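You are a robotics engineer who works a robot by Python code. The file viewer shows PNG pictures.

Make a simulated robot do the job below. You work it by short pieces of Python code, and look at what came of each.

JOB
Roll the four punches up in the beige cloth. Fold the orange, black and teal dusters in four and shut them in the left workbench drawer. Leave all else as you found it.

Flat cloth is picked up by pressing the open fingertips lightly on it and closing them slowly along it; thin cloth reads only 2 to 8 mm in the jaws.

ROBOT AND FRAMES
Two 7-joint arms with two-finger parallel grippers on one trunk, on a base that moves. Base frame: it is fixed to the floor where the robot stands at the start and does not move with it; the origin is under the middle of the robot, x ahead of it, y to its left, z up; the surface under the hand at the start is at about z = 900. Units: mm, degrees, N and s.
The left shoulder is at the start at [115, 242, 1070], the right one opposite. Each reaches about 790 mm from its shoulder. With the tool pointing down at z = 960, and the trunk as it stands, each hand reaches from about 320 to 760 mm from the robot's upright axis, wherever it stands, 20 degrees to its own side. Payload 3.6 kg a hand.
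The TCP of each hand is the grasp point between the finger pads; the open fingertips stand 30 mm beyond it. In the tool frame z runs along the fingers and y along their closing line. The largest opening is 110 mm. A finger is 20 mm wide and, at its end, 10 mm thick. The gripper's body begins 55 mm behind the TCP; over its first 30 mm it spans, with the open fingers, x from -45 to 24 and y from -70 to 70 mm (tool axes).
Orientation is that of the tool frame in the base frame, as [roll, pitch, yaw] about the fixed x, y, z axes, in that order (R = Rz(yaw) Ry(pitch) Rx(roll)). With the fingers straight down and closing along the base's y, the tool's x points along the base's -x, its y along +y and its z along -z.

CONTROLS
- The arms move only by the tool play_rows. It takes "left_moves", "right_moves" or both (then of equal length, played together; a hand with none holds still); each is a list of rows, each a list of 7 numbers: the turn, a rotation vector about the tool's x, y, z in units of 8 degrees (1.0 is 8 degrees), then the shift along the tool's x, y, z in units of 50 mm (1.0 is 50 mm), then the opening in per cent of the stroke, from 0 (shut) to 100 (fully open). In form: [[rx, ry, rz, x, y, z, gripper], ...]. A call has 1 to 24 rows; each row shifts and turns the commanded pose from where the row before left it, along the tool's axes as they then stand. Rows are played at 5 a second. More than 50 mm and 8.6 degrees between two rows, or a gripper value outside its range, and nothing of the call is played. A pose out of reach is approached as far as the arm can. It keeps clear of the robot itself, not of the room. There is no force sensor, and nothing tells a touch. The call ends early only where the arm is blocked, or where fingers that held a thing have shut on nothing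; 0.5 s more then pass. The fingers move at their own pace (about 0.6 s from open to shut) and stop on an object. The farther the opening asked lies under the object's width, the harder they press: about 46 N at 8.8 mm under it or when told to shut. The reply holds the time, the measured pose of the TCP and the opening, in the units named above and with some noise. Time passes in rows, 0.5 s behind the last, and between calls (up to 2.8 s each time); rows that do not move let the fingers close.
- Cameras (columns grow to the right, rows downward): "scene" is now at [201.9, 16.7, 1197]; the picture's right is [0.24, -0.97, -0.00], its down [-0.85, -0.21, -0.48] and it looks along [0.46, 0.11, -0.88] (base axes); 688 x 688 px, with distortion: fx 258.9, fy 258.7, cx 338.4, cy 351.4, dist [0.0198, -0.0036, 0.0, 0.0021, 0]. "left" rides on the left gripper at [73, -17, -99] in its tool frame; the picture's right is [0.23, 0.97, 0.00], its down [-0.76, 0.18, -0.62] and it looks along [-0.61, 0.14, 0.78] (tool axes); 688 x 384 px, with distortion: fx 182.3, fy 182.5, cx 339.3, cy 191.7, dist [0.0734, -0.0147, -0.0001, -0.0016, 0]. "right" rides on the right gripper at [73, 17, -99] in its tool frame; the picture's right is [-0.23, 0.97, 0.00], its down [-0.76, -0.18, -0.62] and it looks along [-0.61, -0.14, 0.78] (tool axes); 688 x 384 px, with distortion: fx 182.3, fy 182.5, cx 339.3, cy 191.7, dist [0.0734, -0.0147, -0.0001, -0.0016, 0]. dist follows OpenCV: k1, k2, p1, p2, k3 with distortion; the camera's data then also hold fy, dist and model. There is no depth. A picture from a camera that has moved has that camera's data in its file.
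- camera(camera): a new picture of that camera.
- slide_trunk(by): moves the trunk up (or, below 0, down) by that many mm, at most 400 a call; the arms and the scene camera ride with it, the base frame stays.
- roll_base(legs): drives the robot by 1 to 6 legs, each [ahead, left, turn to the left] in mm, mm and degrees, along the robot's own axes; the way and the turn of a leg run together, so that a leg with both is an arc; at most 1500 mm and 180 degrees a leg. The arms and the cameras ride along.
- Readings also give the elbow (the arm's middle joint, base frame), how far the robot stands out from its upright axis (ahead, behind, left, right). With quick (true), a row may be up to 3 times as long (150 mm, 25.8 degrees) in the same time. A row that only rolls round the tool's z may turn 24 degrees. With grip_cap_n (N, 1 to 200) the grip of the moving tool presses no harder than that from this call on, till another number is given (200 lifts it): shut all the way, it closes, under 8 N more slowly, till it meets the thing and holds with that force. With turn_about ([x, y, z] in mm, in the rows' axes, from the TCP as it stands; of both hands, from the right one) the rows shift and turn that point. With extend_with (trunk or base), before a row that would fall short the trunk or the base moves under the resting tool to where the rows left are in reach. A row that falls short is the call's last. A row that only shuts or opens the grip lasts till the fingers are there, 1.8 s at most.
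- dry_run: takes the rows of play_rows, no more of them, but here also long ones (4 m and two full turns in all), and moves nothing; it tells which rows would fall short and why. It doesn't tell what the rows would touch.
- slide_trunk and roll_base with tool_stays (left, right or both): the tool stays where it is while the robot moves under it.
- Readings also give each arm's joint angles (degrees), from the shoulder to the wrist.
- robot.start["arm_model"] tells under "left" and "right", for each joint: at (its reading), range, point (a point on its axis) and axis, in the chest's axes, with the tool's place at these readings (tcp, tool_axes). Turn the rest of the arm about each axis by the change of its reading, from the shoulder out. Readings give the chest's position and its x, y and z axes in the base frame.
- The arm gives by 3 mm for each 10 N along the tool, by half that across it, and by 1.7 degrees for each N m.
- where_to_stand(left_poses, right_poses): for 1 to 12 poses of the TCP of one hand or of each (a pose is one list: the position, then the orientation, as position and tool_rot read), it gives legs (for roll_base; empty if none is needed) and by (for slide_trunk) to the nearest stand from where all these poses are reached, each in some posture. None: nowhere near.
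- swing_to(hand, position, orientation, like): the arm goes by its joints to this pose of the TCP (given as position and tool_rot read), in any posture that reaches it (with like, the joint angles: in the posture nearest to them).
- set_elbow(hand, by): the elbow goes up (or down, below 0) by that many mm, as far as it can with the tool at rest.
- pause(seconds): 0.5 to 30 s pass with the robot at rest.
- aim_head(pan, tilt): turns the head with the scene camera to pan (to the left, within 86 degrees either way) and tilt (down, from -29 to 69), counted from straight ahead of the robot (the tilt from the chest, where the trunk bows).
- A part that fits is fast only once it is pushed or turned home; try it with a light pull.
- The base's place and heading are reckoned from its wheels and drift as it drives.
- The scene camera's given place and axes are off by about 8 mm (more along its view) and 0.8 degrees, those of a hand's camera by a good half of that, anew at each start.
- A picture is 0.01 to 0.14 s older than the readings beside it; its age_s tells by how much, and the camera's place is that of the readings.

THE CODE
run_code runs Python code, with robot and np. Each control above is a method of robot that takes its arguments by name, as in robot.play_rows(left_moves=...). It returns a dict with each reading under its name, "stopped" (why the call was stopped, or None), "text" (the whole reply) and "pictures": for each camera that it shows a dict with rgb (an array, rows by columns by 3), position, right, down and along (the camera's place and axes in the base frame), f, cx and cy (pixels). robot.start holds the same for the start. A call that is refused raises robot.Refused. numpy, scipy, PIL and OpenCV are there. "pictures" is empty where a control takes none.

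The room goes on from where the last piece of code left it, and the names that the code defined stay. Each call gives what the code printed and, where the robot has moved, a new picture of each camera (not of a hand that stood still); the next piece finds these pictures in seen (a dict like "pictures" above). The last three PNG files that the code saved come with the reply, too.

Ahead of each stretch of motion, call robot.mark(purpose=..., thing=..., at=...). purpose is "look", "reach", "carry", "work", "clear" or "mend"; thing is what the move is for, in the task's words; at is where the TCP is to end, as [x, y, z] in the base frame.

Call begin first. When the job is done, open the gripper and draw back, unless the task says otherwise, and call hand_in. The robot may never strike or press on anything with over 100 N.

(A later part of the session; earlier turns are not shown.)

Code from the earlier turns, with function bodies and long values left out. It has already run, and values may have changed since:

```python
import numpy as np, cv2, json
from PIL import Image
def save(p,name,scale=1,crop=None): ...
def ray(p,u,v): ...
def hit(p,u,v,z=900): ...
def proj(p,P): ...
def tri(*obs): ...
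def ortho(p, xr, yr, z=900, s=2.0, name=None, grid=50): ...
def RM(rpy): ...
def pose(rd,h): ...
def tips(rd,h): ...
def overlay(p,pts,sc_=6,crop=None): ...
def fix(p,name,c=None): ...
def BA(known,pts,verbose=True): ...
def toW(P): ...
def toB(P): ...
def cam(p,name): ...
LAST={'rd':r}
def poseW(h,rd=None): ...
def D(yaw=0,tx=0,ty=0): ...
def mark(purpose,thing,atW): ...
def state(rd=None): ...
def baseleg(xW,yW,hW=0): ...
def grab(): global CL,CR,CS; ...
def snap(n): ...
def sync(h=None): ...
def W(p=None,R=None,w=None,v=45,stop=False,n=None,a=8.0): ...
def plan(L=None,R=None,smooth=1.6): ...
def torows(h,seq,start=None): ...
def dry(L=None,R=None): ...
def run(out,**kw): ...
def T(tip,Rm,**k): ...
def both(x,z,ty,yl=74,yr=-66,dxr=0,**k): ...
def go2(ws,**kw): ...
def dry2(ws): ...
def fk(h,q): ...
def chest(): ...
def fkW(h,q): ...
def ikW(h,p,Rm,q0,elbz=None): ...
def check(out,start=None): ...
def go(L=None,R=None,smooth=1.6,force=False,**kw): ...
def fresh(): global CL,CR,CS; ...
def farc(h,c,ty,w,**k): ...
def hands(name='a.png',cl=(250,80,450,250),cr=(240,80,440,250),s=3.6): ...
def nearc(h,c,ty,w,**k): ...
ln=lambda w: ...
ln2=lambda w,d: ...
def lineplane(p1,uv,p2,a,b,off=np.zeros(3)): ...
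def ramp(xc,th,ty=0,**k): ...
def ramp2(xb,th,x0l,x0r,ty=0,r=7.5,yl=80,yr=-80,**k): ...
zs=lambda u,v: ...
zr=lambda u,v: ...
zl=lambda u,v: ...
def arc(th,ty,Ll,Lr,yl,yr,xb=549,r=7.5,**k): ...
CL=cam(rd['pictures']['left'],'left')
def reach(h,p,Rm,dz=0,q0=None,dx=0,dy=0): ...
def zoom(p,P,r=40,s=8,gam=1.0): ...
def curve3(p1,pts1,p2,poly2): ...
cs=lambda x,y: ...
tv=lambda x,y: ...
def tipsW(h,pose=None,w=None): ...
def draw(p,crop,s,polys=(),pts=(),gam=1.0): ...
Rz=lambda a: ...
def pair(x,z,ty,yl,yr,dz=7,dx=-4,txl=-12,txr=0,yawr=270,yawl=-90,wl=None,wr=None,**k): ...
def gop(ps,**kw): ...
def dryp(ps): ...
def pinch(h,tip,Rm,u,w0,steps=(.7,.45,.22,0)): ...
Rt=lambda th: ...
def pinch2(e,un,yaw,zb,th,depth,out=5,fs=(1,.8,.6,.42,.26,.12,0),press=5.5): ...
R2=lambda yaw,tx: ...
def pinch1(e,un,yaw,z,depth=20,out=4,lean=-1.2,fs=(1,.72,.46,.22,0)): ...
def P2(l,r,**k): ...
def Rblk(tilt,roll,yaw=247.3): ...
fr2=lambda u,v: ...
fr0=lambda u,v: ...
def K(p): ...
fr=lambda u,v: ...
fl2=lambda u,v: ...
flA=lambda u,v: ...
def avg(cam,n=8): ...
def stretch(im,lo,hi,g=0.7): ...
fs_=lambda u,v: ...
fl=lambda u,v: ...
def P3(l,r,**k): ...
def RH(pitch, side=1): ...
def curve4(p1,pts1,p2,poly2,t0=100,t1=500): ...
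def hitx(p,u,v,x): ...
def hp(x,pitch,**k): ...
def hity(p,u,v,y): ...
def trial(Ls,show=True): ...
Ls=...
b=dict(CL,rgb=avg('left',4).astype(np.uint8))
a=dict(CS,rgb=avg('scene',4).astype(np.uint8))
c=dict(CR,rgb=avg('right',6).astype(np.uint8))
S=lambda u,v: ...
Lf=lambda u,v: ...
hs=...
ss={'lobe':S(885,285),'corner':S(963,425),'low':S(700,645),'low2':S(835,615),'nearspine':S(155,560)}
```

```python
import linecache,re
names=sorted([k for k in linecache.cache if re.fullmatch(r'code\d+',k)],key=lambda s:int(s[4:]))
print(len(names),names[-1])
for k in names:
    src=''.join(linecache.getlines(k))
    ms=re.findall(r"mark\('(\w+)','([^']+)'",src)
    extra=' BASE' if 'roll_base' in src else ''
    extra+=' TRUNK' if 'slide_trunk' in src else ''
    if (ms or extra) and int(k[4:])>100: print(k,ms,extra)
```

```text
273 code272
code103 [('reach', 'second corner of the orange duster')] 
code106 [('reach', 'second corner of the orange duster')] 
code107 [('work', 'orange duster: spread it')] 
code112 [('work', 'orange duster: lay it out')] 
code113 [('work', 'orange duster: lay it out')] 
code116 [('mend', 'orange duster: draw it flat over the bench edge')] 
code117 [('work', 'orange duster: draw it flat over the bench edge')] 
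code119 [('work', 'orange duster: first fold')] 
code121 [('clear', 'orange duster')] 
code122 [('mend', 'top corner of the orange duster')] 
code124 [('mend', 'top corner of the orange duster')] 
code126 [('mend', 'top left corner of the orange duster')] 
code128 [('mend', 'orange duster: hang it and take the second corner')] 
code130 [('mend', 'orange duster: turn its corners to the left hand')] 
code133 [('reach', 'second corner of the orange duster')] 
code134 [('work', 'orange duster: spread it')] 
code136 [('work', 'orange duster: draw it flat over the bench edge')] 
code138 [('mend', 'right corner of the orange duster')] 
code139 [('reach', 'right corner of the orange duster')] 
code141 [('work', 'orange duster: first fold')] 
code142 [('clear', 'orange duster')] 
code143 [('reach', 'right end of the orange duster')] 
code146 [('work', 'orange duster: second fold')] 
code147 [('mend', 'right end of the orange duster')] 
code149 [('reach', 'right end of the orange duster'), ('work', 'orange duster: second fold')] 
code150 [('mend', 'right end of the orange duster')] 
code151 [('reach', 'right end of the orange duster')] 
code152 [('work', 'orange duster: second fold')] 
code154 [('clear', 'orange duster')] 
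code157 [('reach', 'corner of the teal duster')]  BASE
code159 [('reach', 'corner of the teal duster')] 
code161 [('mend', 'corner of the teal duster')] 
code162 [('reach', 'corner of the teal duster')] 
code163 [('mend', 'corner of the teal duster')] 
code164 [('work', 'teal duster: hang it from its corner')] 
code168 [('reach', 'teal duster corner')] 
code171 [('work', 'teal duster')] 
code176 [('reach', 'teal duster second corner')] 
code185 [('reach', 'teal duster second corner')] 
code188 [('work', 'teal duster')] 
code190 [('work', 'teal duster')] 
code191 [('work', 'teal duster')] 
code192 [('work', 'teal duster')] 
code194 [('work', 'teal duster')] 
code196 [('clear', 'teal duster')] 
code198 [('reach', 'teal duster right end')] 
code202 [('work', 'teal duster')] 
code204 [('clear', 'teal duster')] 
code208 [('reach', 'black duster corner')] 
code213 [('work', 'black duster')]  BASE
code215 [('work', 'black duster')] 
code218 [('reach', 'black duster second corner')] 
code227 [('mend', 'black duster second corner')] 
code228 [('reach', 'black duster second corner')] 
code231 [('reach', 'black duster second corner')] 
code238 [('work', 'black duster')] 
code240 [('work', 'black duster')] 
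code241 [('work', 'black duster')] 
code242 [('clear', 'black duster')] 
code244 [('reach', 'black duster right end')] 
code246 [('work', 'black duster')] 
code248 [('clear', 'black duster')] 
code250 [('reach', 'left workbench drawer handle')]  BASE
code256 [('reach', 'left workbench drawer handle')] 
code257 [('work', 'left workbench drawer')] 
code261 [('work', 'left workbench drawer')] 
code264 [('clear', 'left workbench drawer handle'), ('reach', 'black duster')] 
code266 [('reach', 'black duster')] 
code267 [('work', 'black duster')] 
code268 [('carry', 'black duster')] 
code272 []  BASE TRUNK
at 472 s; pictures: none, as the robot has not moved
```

```python
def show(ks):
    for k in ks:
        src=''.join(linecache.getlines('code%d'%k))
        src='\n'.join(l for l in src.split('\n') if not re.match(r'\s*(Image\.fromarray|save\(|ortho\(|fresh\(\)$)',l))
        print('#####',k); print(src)
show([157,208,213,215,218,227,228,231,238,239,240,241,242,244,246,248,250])
```

```text
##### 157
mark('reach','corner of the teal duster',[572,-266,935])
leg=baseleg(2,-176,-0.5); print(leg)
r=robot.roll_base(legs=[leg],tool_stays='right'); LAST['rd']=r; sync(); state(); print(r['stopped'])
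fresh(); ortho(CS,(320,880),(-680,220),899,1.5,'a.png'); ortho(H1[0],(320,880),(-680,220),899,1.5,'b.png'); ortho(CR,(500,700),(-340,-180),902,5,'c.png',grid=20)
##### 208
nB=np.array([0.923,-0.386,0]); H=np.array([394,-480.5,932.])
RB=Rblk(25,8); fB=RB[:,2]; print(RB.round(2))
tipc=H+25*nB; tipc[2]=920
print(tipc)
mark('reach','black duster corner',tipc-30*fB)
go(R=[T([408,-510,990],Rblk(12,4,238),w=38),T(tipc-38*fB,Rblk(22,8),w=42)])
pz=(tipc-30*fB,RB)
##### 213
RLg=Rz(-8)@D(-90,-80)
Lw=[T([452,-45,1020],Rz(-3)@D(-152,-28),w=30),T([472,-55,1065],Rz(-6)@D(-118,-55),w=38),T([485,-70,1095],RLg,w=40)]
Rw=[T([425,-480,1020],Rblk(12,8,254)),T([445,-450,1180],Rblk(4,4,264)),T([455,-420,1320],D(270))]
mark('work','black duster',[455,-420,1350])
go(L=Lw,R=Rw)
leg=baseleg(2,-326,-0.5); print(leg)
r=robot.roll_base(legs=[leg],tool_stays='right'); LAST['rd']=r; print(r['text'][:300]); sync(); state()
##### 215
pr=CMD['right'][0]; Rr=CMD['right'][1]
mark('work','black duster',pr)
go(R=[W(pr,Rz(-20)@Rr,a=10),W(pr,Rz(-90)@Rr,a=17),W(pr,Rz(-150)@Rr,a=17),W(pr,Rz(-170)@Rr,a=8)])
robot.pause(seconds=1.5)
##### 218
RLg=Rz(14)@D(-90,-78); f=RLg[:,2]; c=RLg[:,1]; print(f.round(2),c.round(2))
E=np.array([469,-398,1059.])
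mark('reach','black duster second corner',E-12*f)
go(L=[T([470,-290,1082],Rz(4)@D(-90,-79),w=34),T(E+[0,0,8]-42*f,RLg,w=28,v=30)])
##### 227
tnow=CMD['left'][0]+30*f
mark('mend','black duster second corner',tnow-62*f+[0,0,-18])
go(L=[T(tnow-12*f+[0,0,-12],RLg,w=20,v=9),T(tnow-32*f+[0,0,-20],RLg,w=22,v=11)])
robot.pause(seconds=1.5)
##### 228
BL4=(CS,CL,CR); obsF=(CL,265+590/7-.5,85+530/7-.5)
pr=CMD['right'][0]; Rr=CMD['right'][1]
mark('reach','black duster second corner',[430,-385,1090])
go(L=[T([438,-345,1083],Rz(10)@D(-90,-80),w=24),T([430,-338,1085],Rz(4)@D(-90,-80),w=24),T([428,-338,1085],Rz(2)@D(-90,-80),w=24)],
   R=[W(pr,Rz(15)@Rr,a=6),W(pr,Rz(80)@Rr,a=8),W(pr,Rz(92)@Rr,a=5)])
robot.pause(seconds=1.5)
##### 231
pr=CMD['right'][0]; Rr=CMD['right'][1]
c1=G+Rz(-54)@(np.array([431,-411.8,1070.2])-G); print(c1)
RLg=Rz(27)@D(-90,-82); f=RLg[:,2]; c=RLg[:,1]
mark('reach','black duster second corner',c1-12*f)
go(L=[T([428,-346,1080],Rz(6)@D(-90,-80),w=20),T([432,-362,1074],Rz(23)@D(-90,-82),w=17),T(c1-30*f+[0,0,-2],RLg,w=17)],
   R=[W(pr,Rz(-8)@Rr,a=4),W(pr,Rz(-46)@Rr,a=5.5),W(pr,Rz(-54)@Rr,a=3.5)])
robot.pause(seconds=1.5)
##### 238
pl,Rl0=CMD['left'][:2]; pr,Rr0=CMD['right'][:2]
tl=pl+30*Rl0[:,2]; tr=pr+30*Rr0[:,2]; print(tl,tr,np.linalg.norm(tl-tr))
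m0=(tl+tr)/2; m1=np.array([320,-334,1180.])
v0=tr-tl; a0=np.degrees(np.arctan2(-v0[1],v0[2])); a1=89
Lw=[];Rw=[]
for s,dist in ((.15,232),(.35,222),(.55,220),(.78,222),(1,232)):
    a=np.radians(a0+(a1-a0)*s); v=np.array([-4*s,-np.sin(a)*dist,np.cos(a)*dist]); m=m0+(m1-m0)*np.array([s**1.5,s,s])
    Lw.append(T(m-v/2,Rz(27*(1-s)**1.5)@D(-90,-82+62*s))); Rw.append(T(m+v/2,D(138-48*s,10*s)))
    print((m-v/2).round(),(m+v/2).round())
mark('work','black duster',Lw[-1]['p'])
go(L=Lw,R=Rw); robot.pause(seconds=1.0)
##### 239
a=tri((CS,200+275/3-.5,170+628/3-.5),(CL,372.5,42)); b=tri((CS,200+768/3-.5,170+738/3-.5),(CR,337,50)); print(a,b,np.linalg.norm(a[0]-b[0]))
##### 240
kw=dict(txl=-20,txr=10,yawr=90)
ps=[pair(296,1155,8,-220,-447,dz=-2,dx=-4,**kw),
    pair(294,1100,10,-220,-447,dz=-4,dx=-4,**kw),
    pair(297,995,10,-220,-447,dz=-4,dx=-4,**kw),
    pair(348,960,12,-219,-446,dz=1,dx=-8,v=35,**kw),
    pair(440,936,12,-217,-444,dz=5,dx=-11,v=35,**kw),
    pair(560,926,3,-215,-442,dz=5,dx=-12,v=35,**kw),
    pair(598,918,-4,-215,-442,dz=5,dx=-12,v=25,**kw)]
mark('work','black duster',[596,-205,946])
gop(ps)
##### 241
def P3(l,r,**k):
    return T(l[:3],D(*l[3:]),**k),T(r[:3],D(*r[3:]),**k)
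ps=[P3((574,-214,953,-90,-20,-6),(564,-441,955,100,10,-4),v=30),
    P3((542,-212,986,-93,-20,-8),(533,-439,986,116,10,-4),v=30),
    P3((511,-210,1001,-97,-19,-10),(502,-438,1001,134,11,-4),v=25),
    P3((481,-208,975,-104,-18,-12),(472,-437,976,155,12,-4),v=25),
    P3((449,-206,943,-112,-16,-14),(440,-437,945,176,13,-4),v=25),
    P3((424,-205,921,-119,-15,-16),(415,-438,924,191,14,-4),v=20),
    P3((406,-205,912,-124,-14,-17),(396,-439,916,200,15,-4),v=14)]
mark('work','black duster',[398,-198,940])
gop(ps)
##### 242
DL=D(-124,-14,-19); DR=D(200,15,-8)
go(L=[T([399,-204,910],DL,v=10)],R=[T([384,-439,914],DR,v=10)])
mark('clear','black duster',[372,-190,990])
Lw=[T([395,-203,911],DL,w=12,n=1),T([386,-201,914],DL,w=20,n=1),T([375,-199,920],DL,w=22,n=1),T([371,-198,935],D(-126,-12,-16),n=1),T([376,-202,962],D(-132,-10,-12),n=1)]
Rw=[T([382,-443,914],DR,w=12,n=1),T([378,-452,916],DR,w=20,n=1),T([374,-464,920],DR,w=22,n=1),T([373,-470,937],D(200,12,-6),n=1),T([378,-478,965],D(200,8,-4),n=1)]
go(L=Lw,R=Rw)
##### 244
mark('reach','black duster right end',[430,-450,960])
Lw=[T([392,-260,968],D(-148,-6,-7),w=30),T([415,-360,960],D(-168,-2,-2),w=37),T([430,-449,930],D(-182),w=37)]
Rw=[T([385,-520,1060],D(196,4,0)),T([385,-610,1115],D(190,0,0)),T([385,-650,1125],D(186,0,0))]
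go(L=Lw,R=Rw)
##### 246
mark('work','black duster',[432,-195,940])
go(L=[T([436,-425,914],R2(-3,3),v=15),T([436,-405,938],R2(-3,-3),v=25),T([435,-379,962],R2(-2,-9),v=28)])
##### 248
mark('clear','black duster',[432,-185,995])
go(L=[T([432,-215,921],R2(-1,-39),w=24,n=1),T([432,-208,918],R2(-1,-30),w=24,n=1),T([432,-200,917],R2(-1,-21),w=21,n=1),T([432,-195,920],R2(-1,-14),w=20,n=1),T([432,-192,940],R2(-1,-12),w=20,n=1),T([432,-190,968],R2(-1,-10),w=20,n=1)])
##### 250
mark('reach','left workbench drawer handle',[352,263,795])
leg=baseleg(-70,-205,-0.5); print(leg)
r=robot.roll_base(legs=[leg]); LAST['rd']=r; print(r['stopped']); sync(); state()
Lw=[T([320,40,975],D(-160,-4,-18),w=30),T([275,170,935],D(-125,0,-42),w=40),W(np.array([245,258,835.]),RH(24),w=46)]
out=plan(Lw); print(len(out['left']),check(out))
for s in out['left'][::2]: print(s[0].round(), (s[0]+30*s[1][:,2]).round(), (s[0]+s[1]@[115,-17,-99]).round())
at 472 s; pictures: none, as the robot has not moved
```

```python
Ls=[W((228,213,1040),D(-180,0,-7),v=32),W((250,195,1150),D(-180,0,-7),v=36),W((285,40,1190),D(-180,0,-7),v=36),W((300,-130,1200),D(-180,0,-7),v=32),W((302,-190,1200),D(-180,0,-7),v=22)]
trial(Ls,False)
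```

```text
20 True
at 472 s; pictures: scene
```

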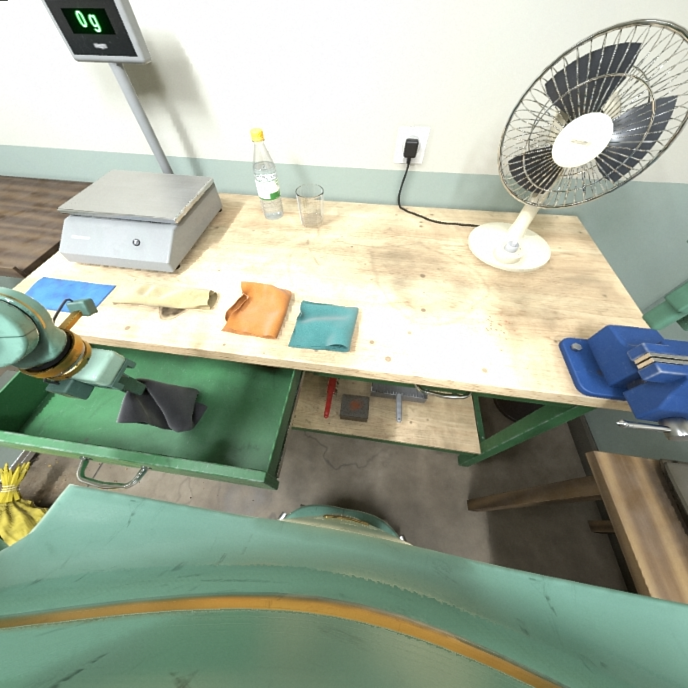

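```python
mark('mend','black duster: lift it out to refold it',np.array([302,-190,1200]))
r=go(L=Ls)
fresh(); state()
save(CS,'s.png',1.5); save(CR,'r.png',2)
```

```text
left [ 302.1 -192.1 1199.4] err [ 0.1 -2.1 -0.6] rot 0.2 w 10.0 rows 20 q [115, 16, -77, 108, 150, -127, -40]
left [ 302.1 -192.1 1199.4] yaw,tx,ty [-179.8    0.    -7. ] w 10.0 q [115, 16, -77, 108, 150, -127, -40] elb [ 281.   90. 1324.]
right [ 308.6 -530.  1154.6] yaw,tx,ty [-173.6    0.1   -0.2] w 22.9 q [140, 68, -116, 120, -108, 116, 4] elb [  99. -728. 1311.]
t 476.6 stopped None base [-131.3, -331.0, -6.2] chest [ -30. -207. 1224.]
at 478 s; pictures: scene, left, s.png, r.png
```

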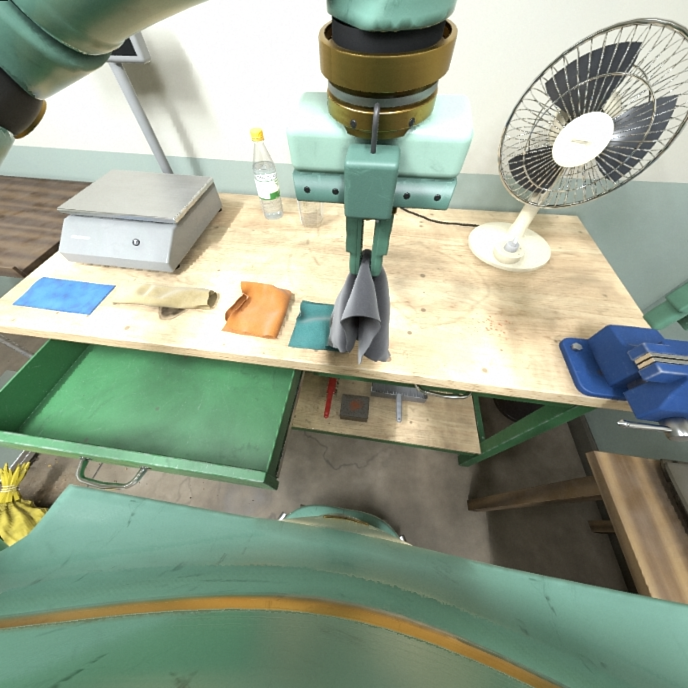

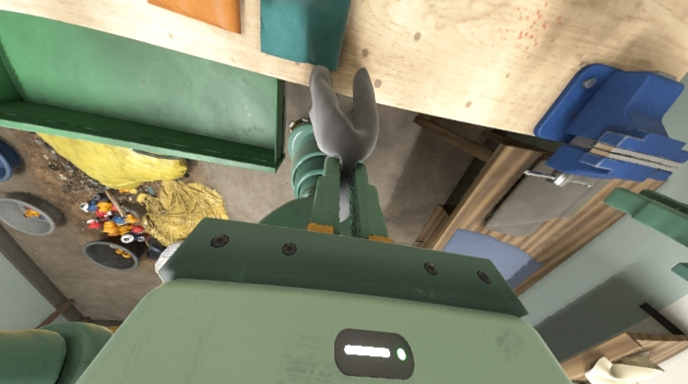

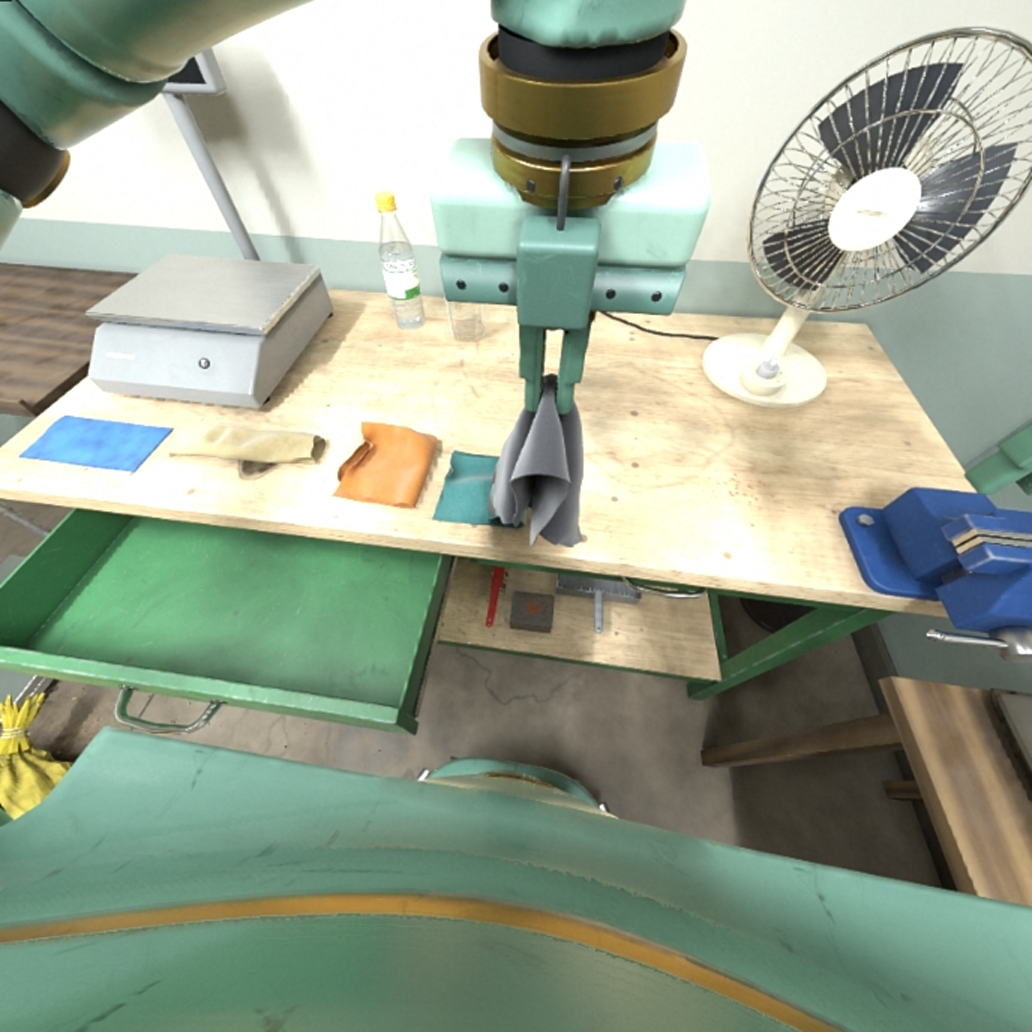

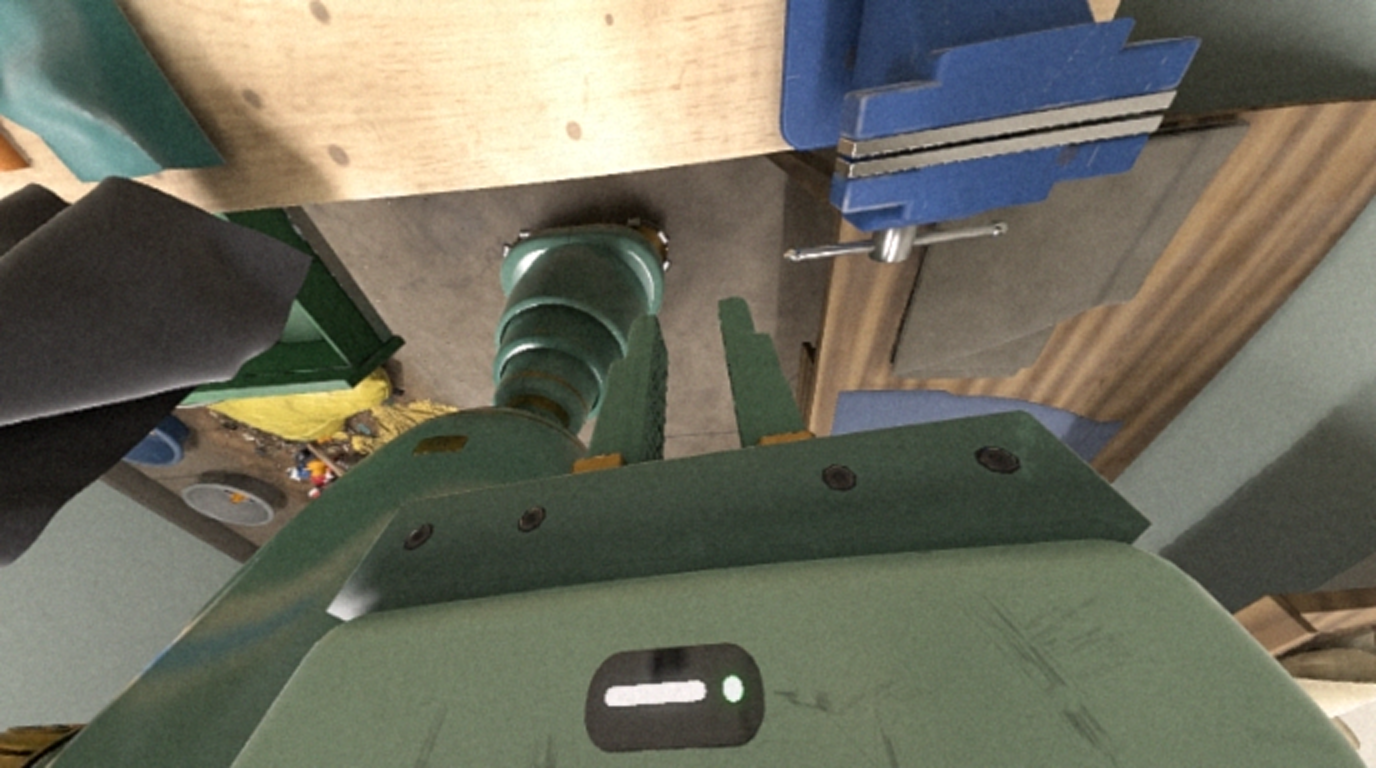

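```python
a=dict(CS,rgb=avg('scene',5).astype(np.uint8)); b=dict(CL,rgb=avg('left',4).astype(np.uint8)); c=dict(CR,rgb=avg('right',6).astype(np.uint8))
Image.fromarray(draw(a,(310,240,410,375),8,gam=0.7)).save('s.png')
Image.fromarray(draw(c,(0,70,200,300),4.5,gam=0.55)).save('r.png')
Image.fromarray(draw(b,(280,50,410,230),6,gam=0.6)).save('l.png')
print(tri((a,390,361),(c,155,129)))
print(tri((b,362,68),(c,58,89)),tri((b,319,66),(c,15,92)))
```

```text
(array([ 310. , -252.8,  977.6]), [2.5, 2.5])
(array([ 374.9, -205.5, 1001.4]), [7.7, 7.7]) (array([ 371.1, -147.5,  997.4]), [1.1, 1.1])
at 480 s; pictures: s.png, r.png, l.png
```

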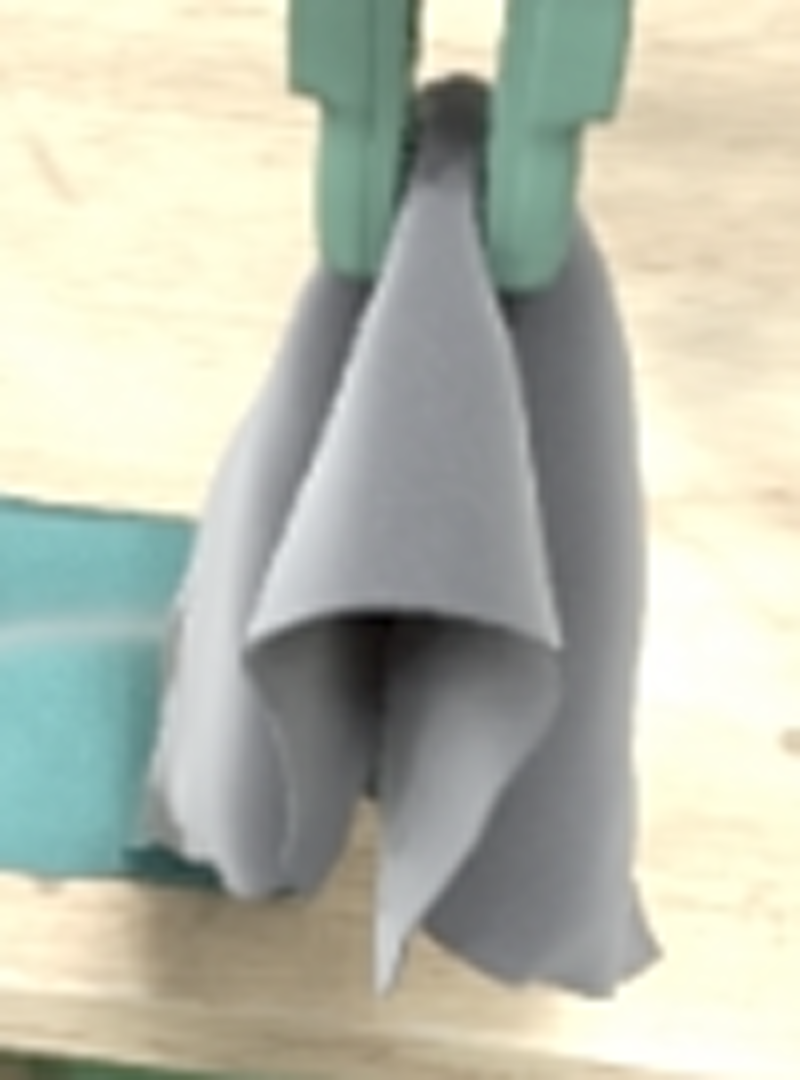

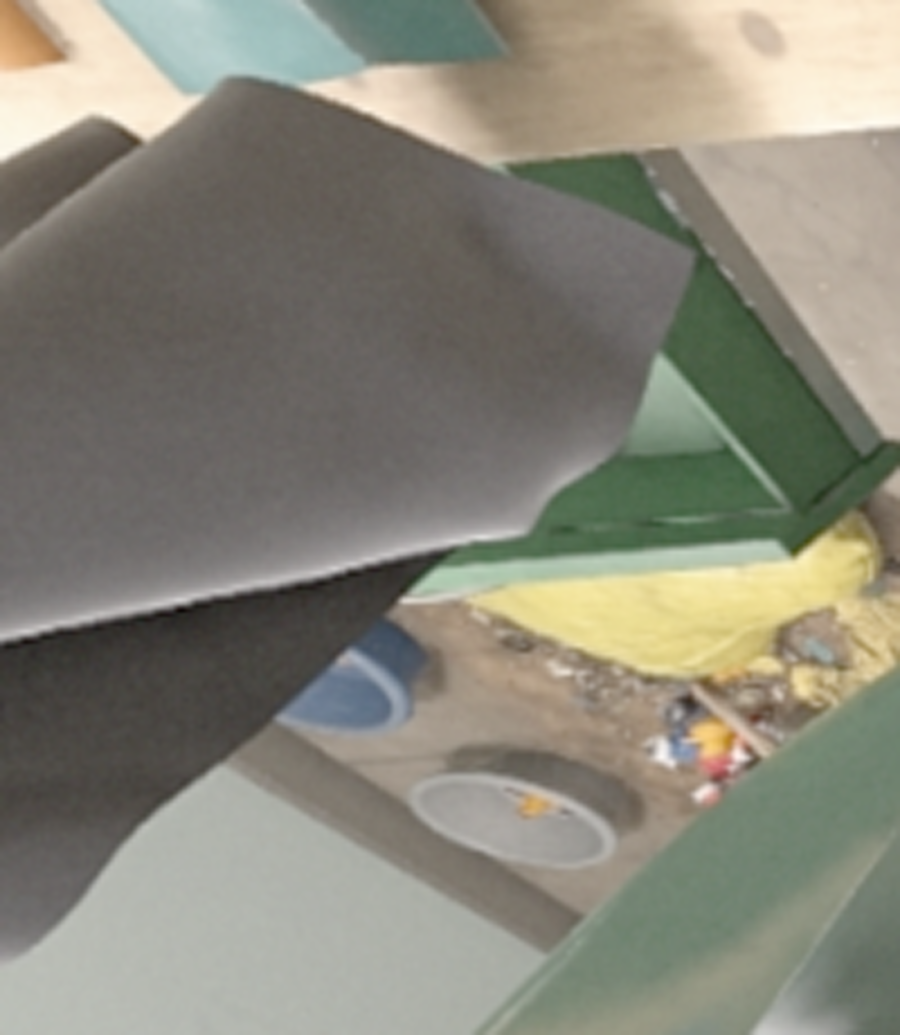

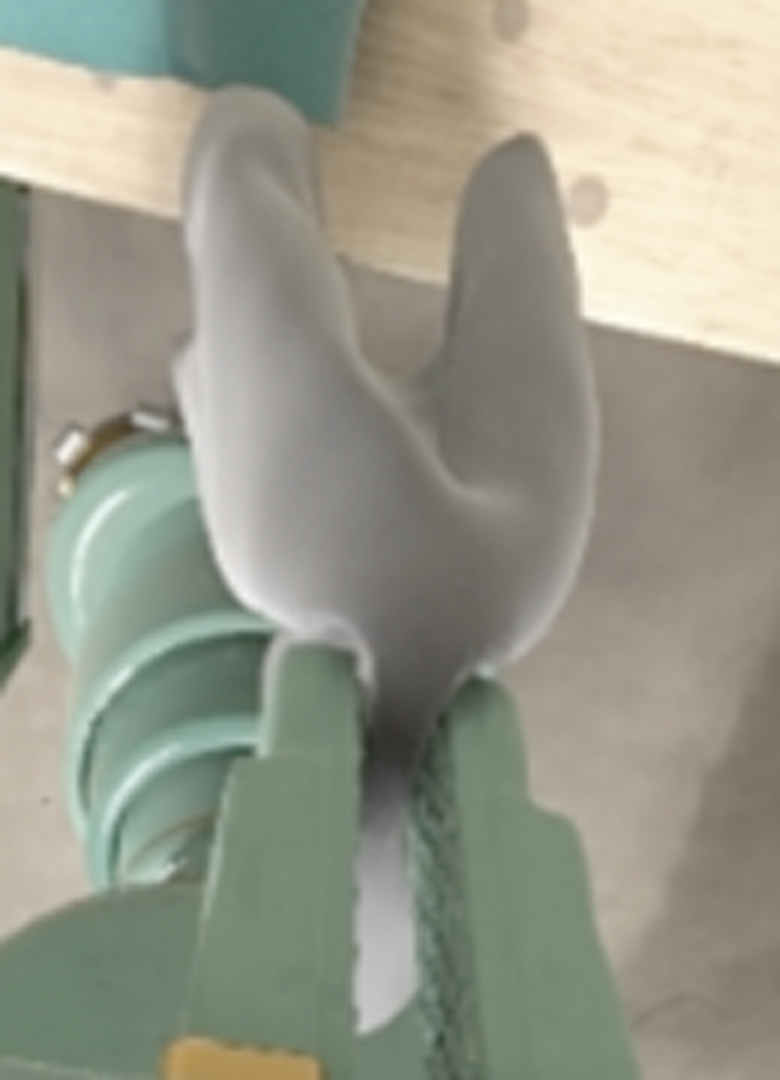

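```python
mark('mend','black duster: take it to the free part of the bench',np.array([378,-313,1200]))
leg=baseleg(2,-326,-0.5); print(leg)
r=robot.roll_base(legs=[leg]); LAST['rd']=r; print(r['stopped']); sync(); state()
def RD_(yawd,lean,tx=0):
    # yaw -180 turned by yawd, leaning back (away from the camera side) by lean
    return Rz(yawd)@D(-180,tx,-lean)
Ls=[T((470,-385,1165),RD_(-25,14),v=30),T((552,-448,1135),RD_(-45,20),v=28),T((545,-441,1095),RD_(-45,20),v=16),T((500,-396,1030),RD_(-45,16),v=25),T((450,-346,970),RD_(-45,10),v=25),T((405,-301,930),RD_(-45,5),v=22)]
trial(Ls,False)
```

```text
[73.43541183946239, -116.22936793375341, -0.09999999999999964]
None
left [ 375.6 -307.7 1199.7] yaw,tx,ty [-179.8   -0.1   -7.1] w 10.0 q [115, 16, -77, 108, 150, -127, -40] elb [ 355.  -25. 1324.]
right [ 381.6 -646.1 1155. ] yaw,tx,ty [-173.6    0.1   -0.2] w 22.9 q [140, 68, -116, 120, -108, 116, 4] elb [ 172. -844. 1311.]
t 481.9 stopped None base [-73.0, -453.6, -6.3] chest [  43. -323. 1224.]
21 True
at 482 s; pictures: scene, right, left
```

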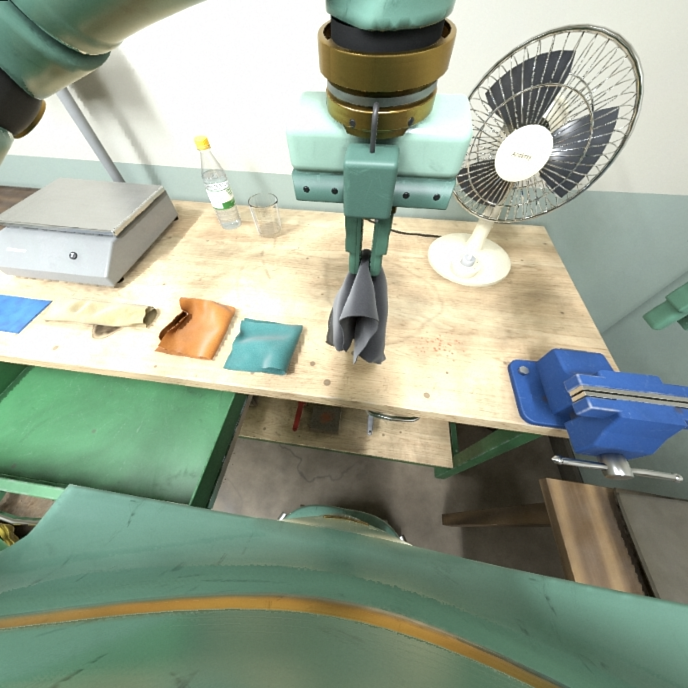

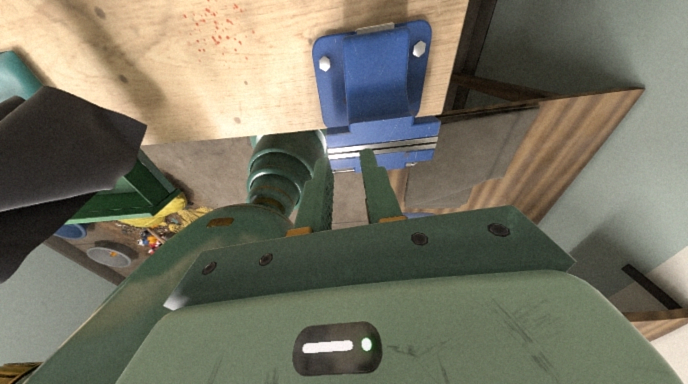

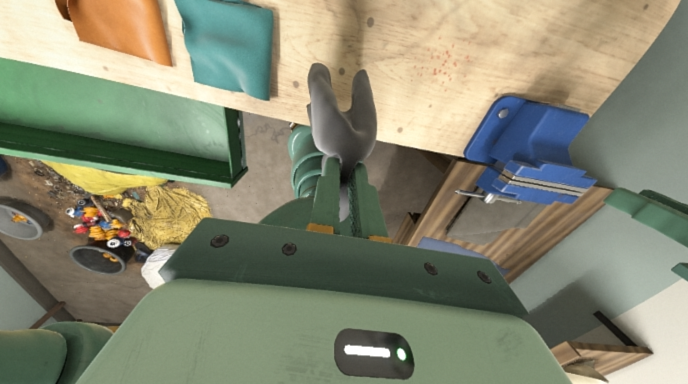

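```python
mark('mend','black duster: lay it out on the bench',np.array([405,-301,960]))
Ls=[T((470,-385,1165),RD_(-25,12),v=30),T((552,-448,1135),RD_(-45,16),v=28),T((552,-448,1095),RD_(-45,16),v=14),T((540,-436,1060),RD_(-45,15),v=14),T((518,-414,1030),RD_(-45,14),v=16)]
r=go(L=Ls)
fresh()
Image.fromarray(draw(CS,(320,210,500,380),5.5,gam=0.7)).save('s.png')
Image.fromarray(draw(CL,(230,0,480,230),4,gam=0.6)).save('l.png')
```

```text
left [ 512.7 -408.7 1058.5] err [-0.1  0.2 -0.6] rot 0.2 w 9.8 rows 16 q [78, -4, -60, 76, 101, -126, -112]
at 487 s; pictures: scene, left, s.png, l.png
```

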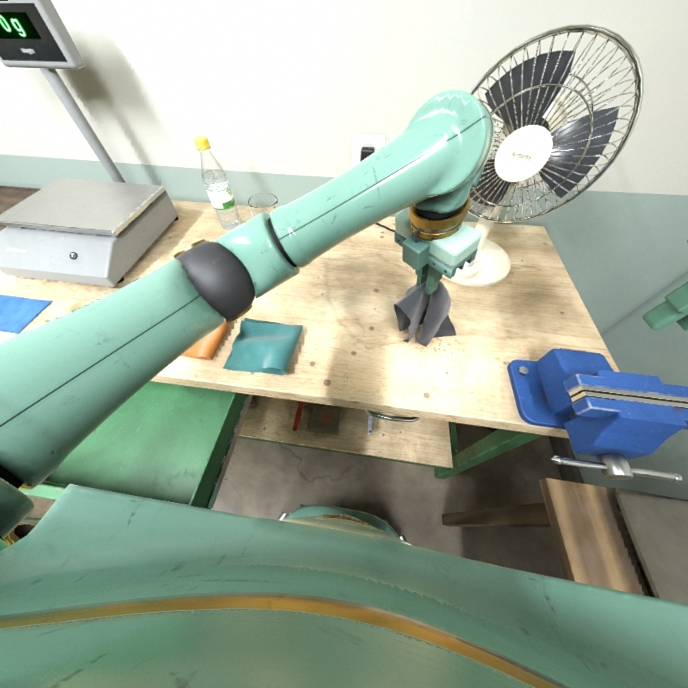

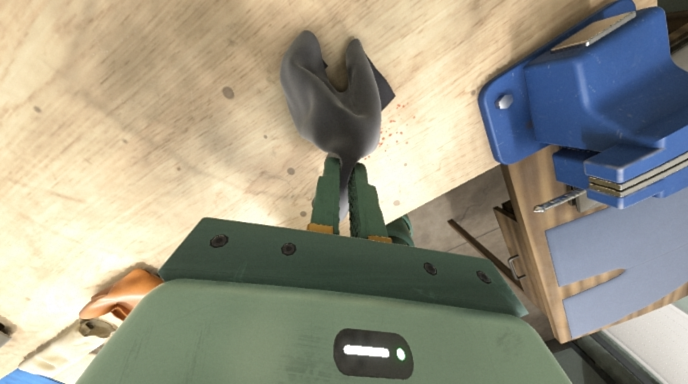

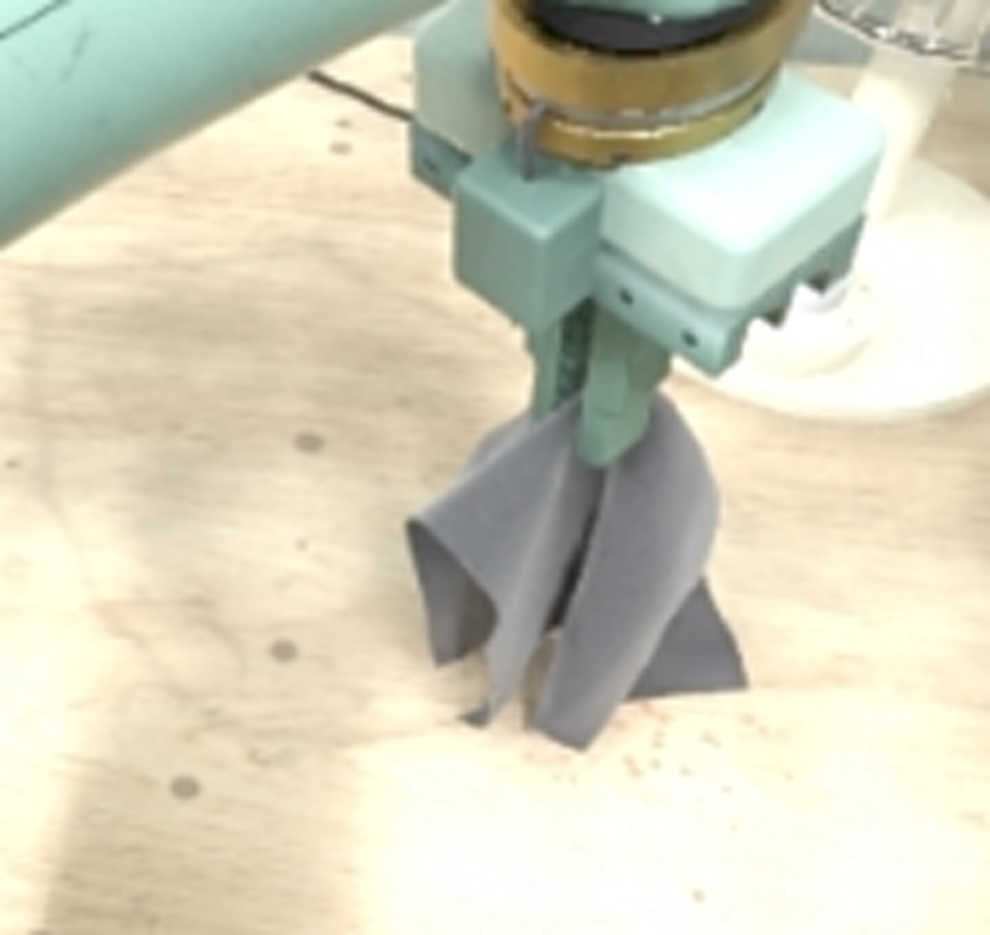

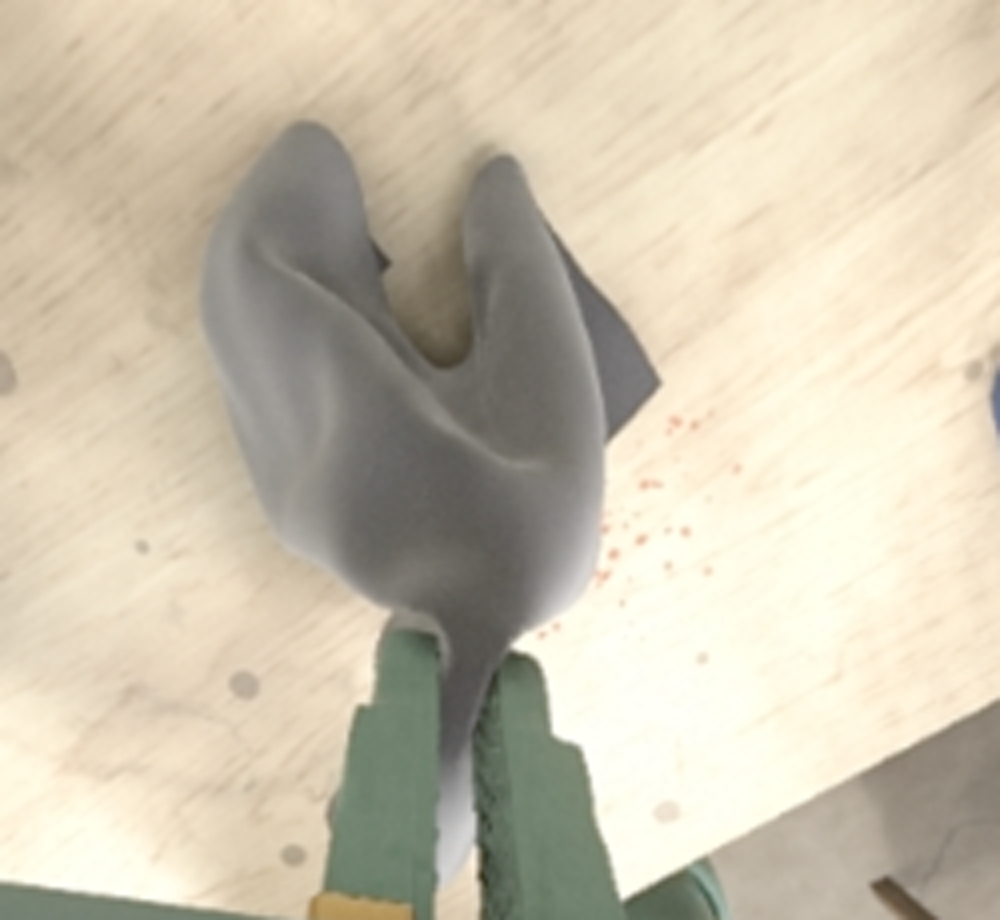

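```python
Ls=[T((485,-365,995),RD_(-48,12),v=20),T((452,-315,962),RD_(-52,8),v=22),T((432,-282,948),RD_(-54,5),v=16)]
r=go(L=Ls)
fresh()
Image.fromarray(draw(CS,(300,230,490,410),5.3,gam=0.7)).save('s.png')
Image.fromarray(draw(CL,(180,0,520,260),3,gam=0.6)).save('l.png')
Image.fromarray(draw(CR,(0,0,300,220),3.5,gam=0.6)).save('r.png')
```

```text
left [ 430.2 -280.2  977.7] err [-0.2 -0.3 -0.2] rot 0.3 w 9.8 rows 9 q [68, 20, -67, 107, 113, -131, -109]
at 490 s; pictures: scene, left, s.png, l.png, r.png
```

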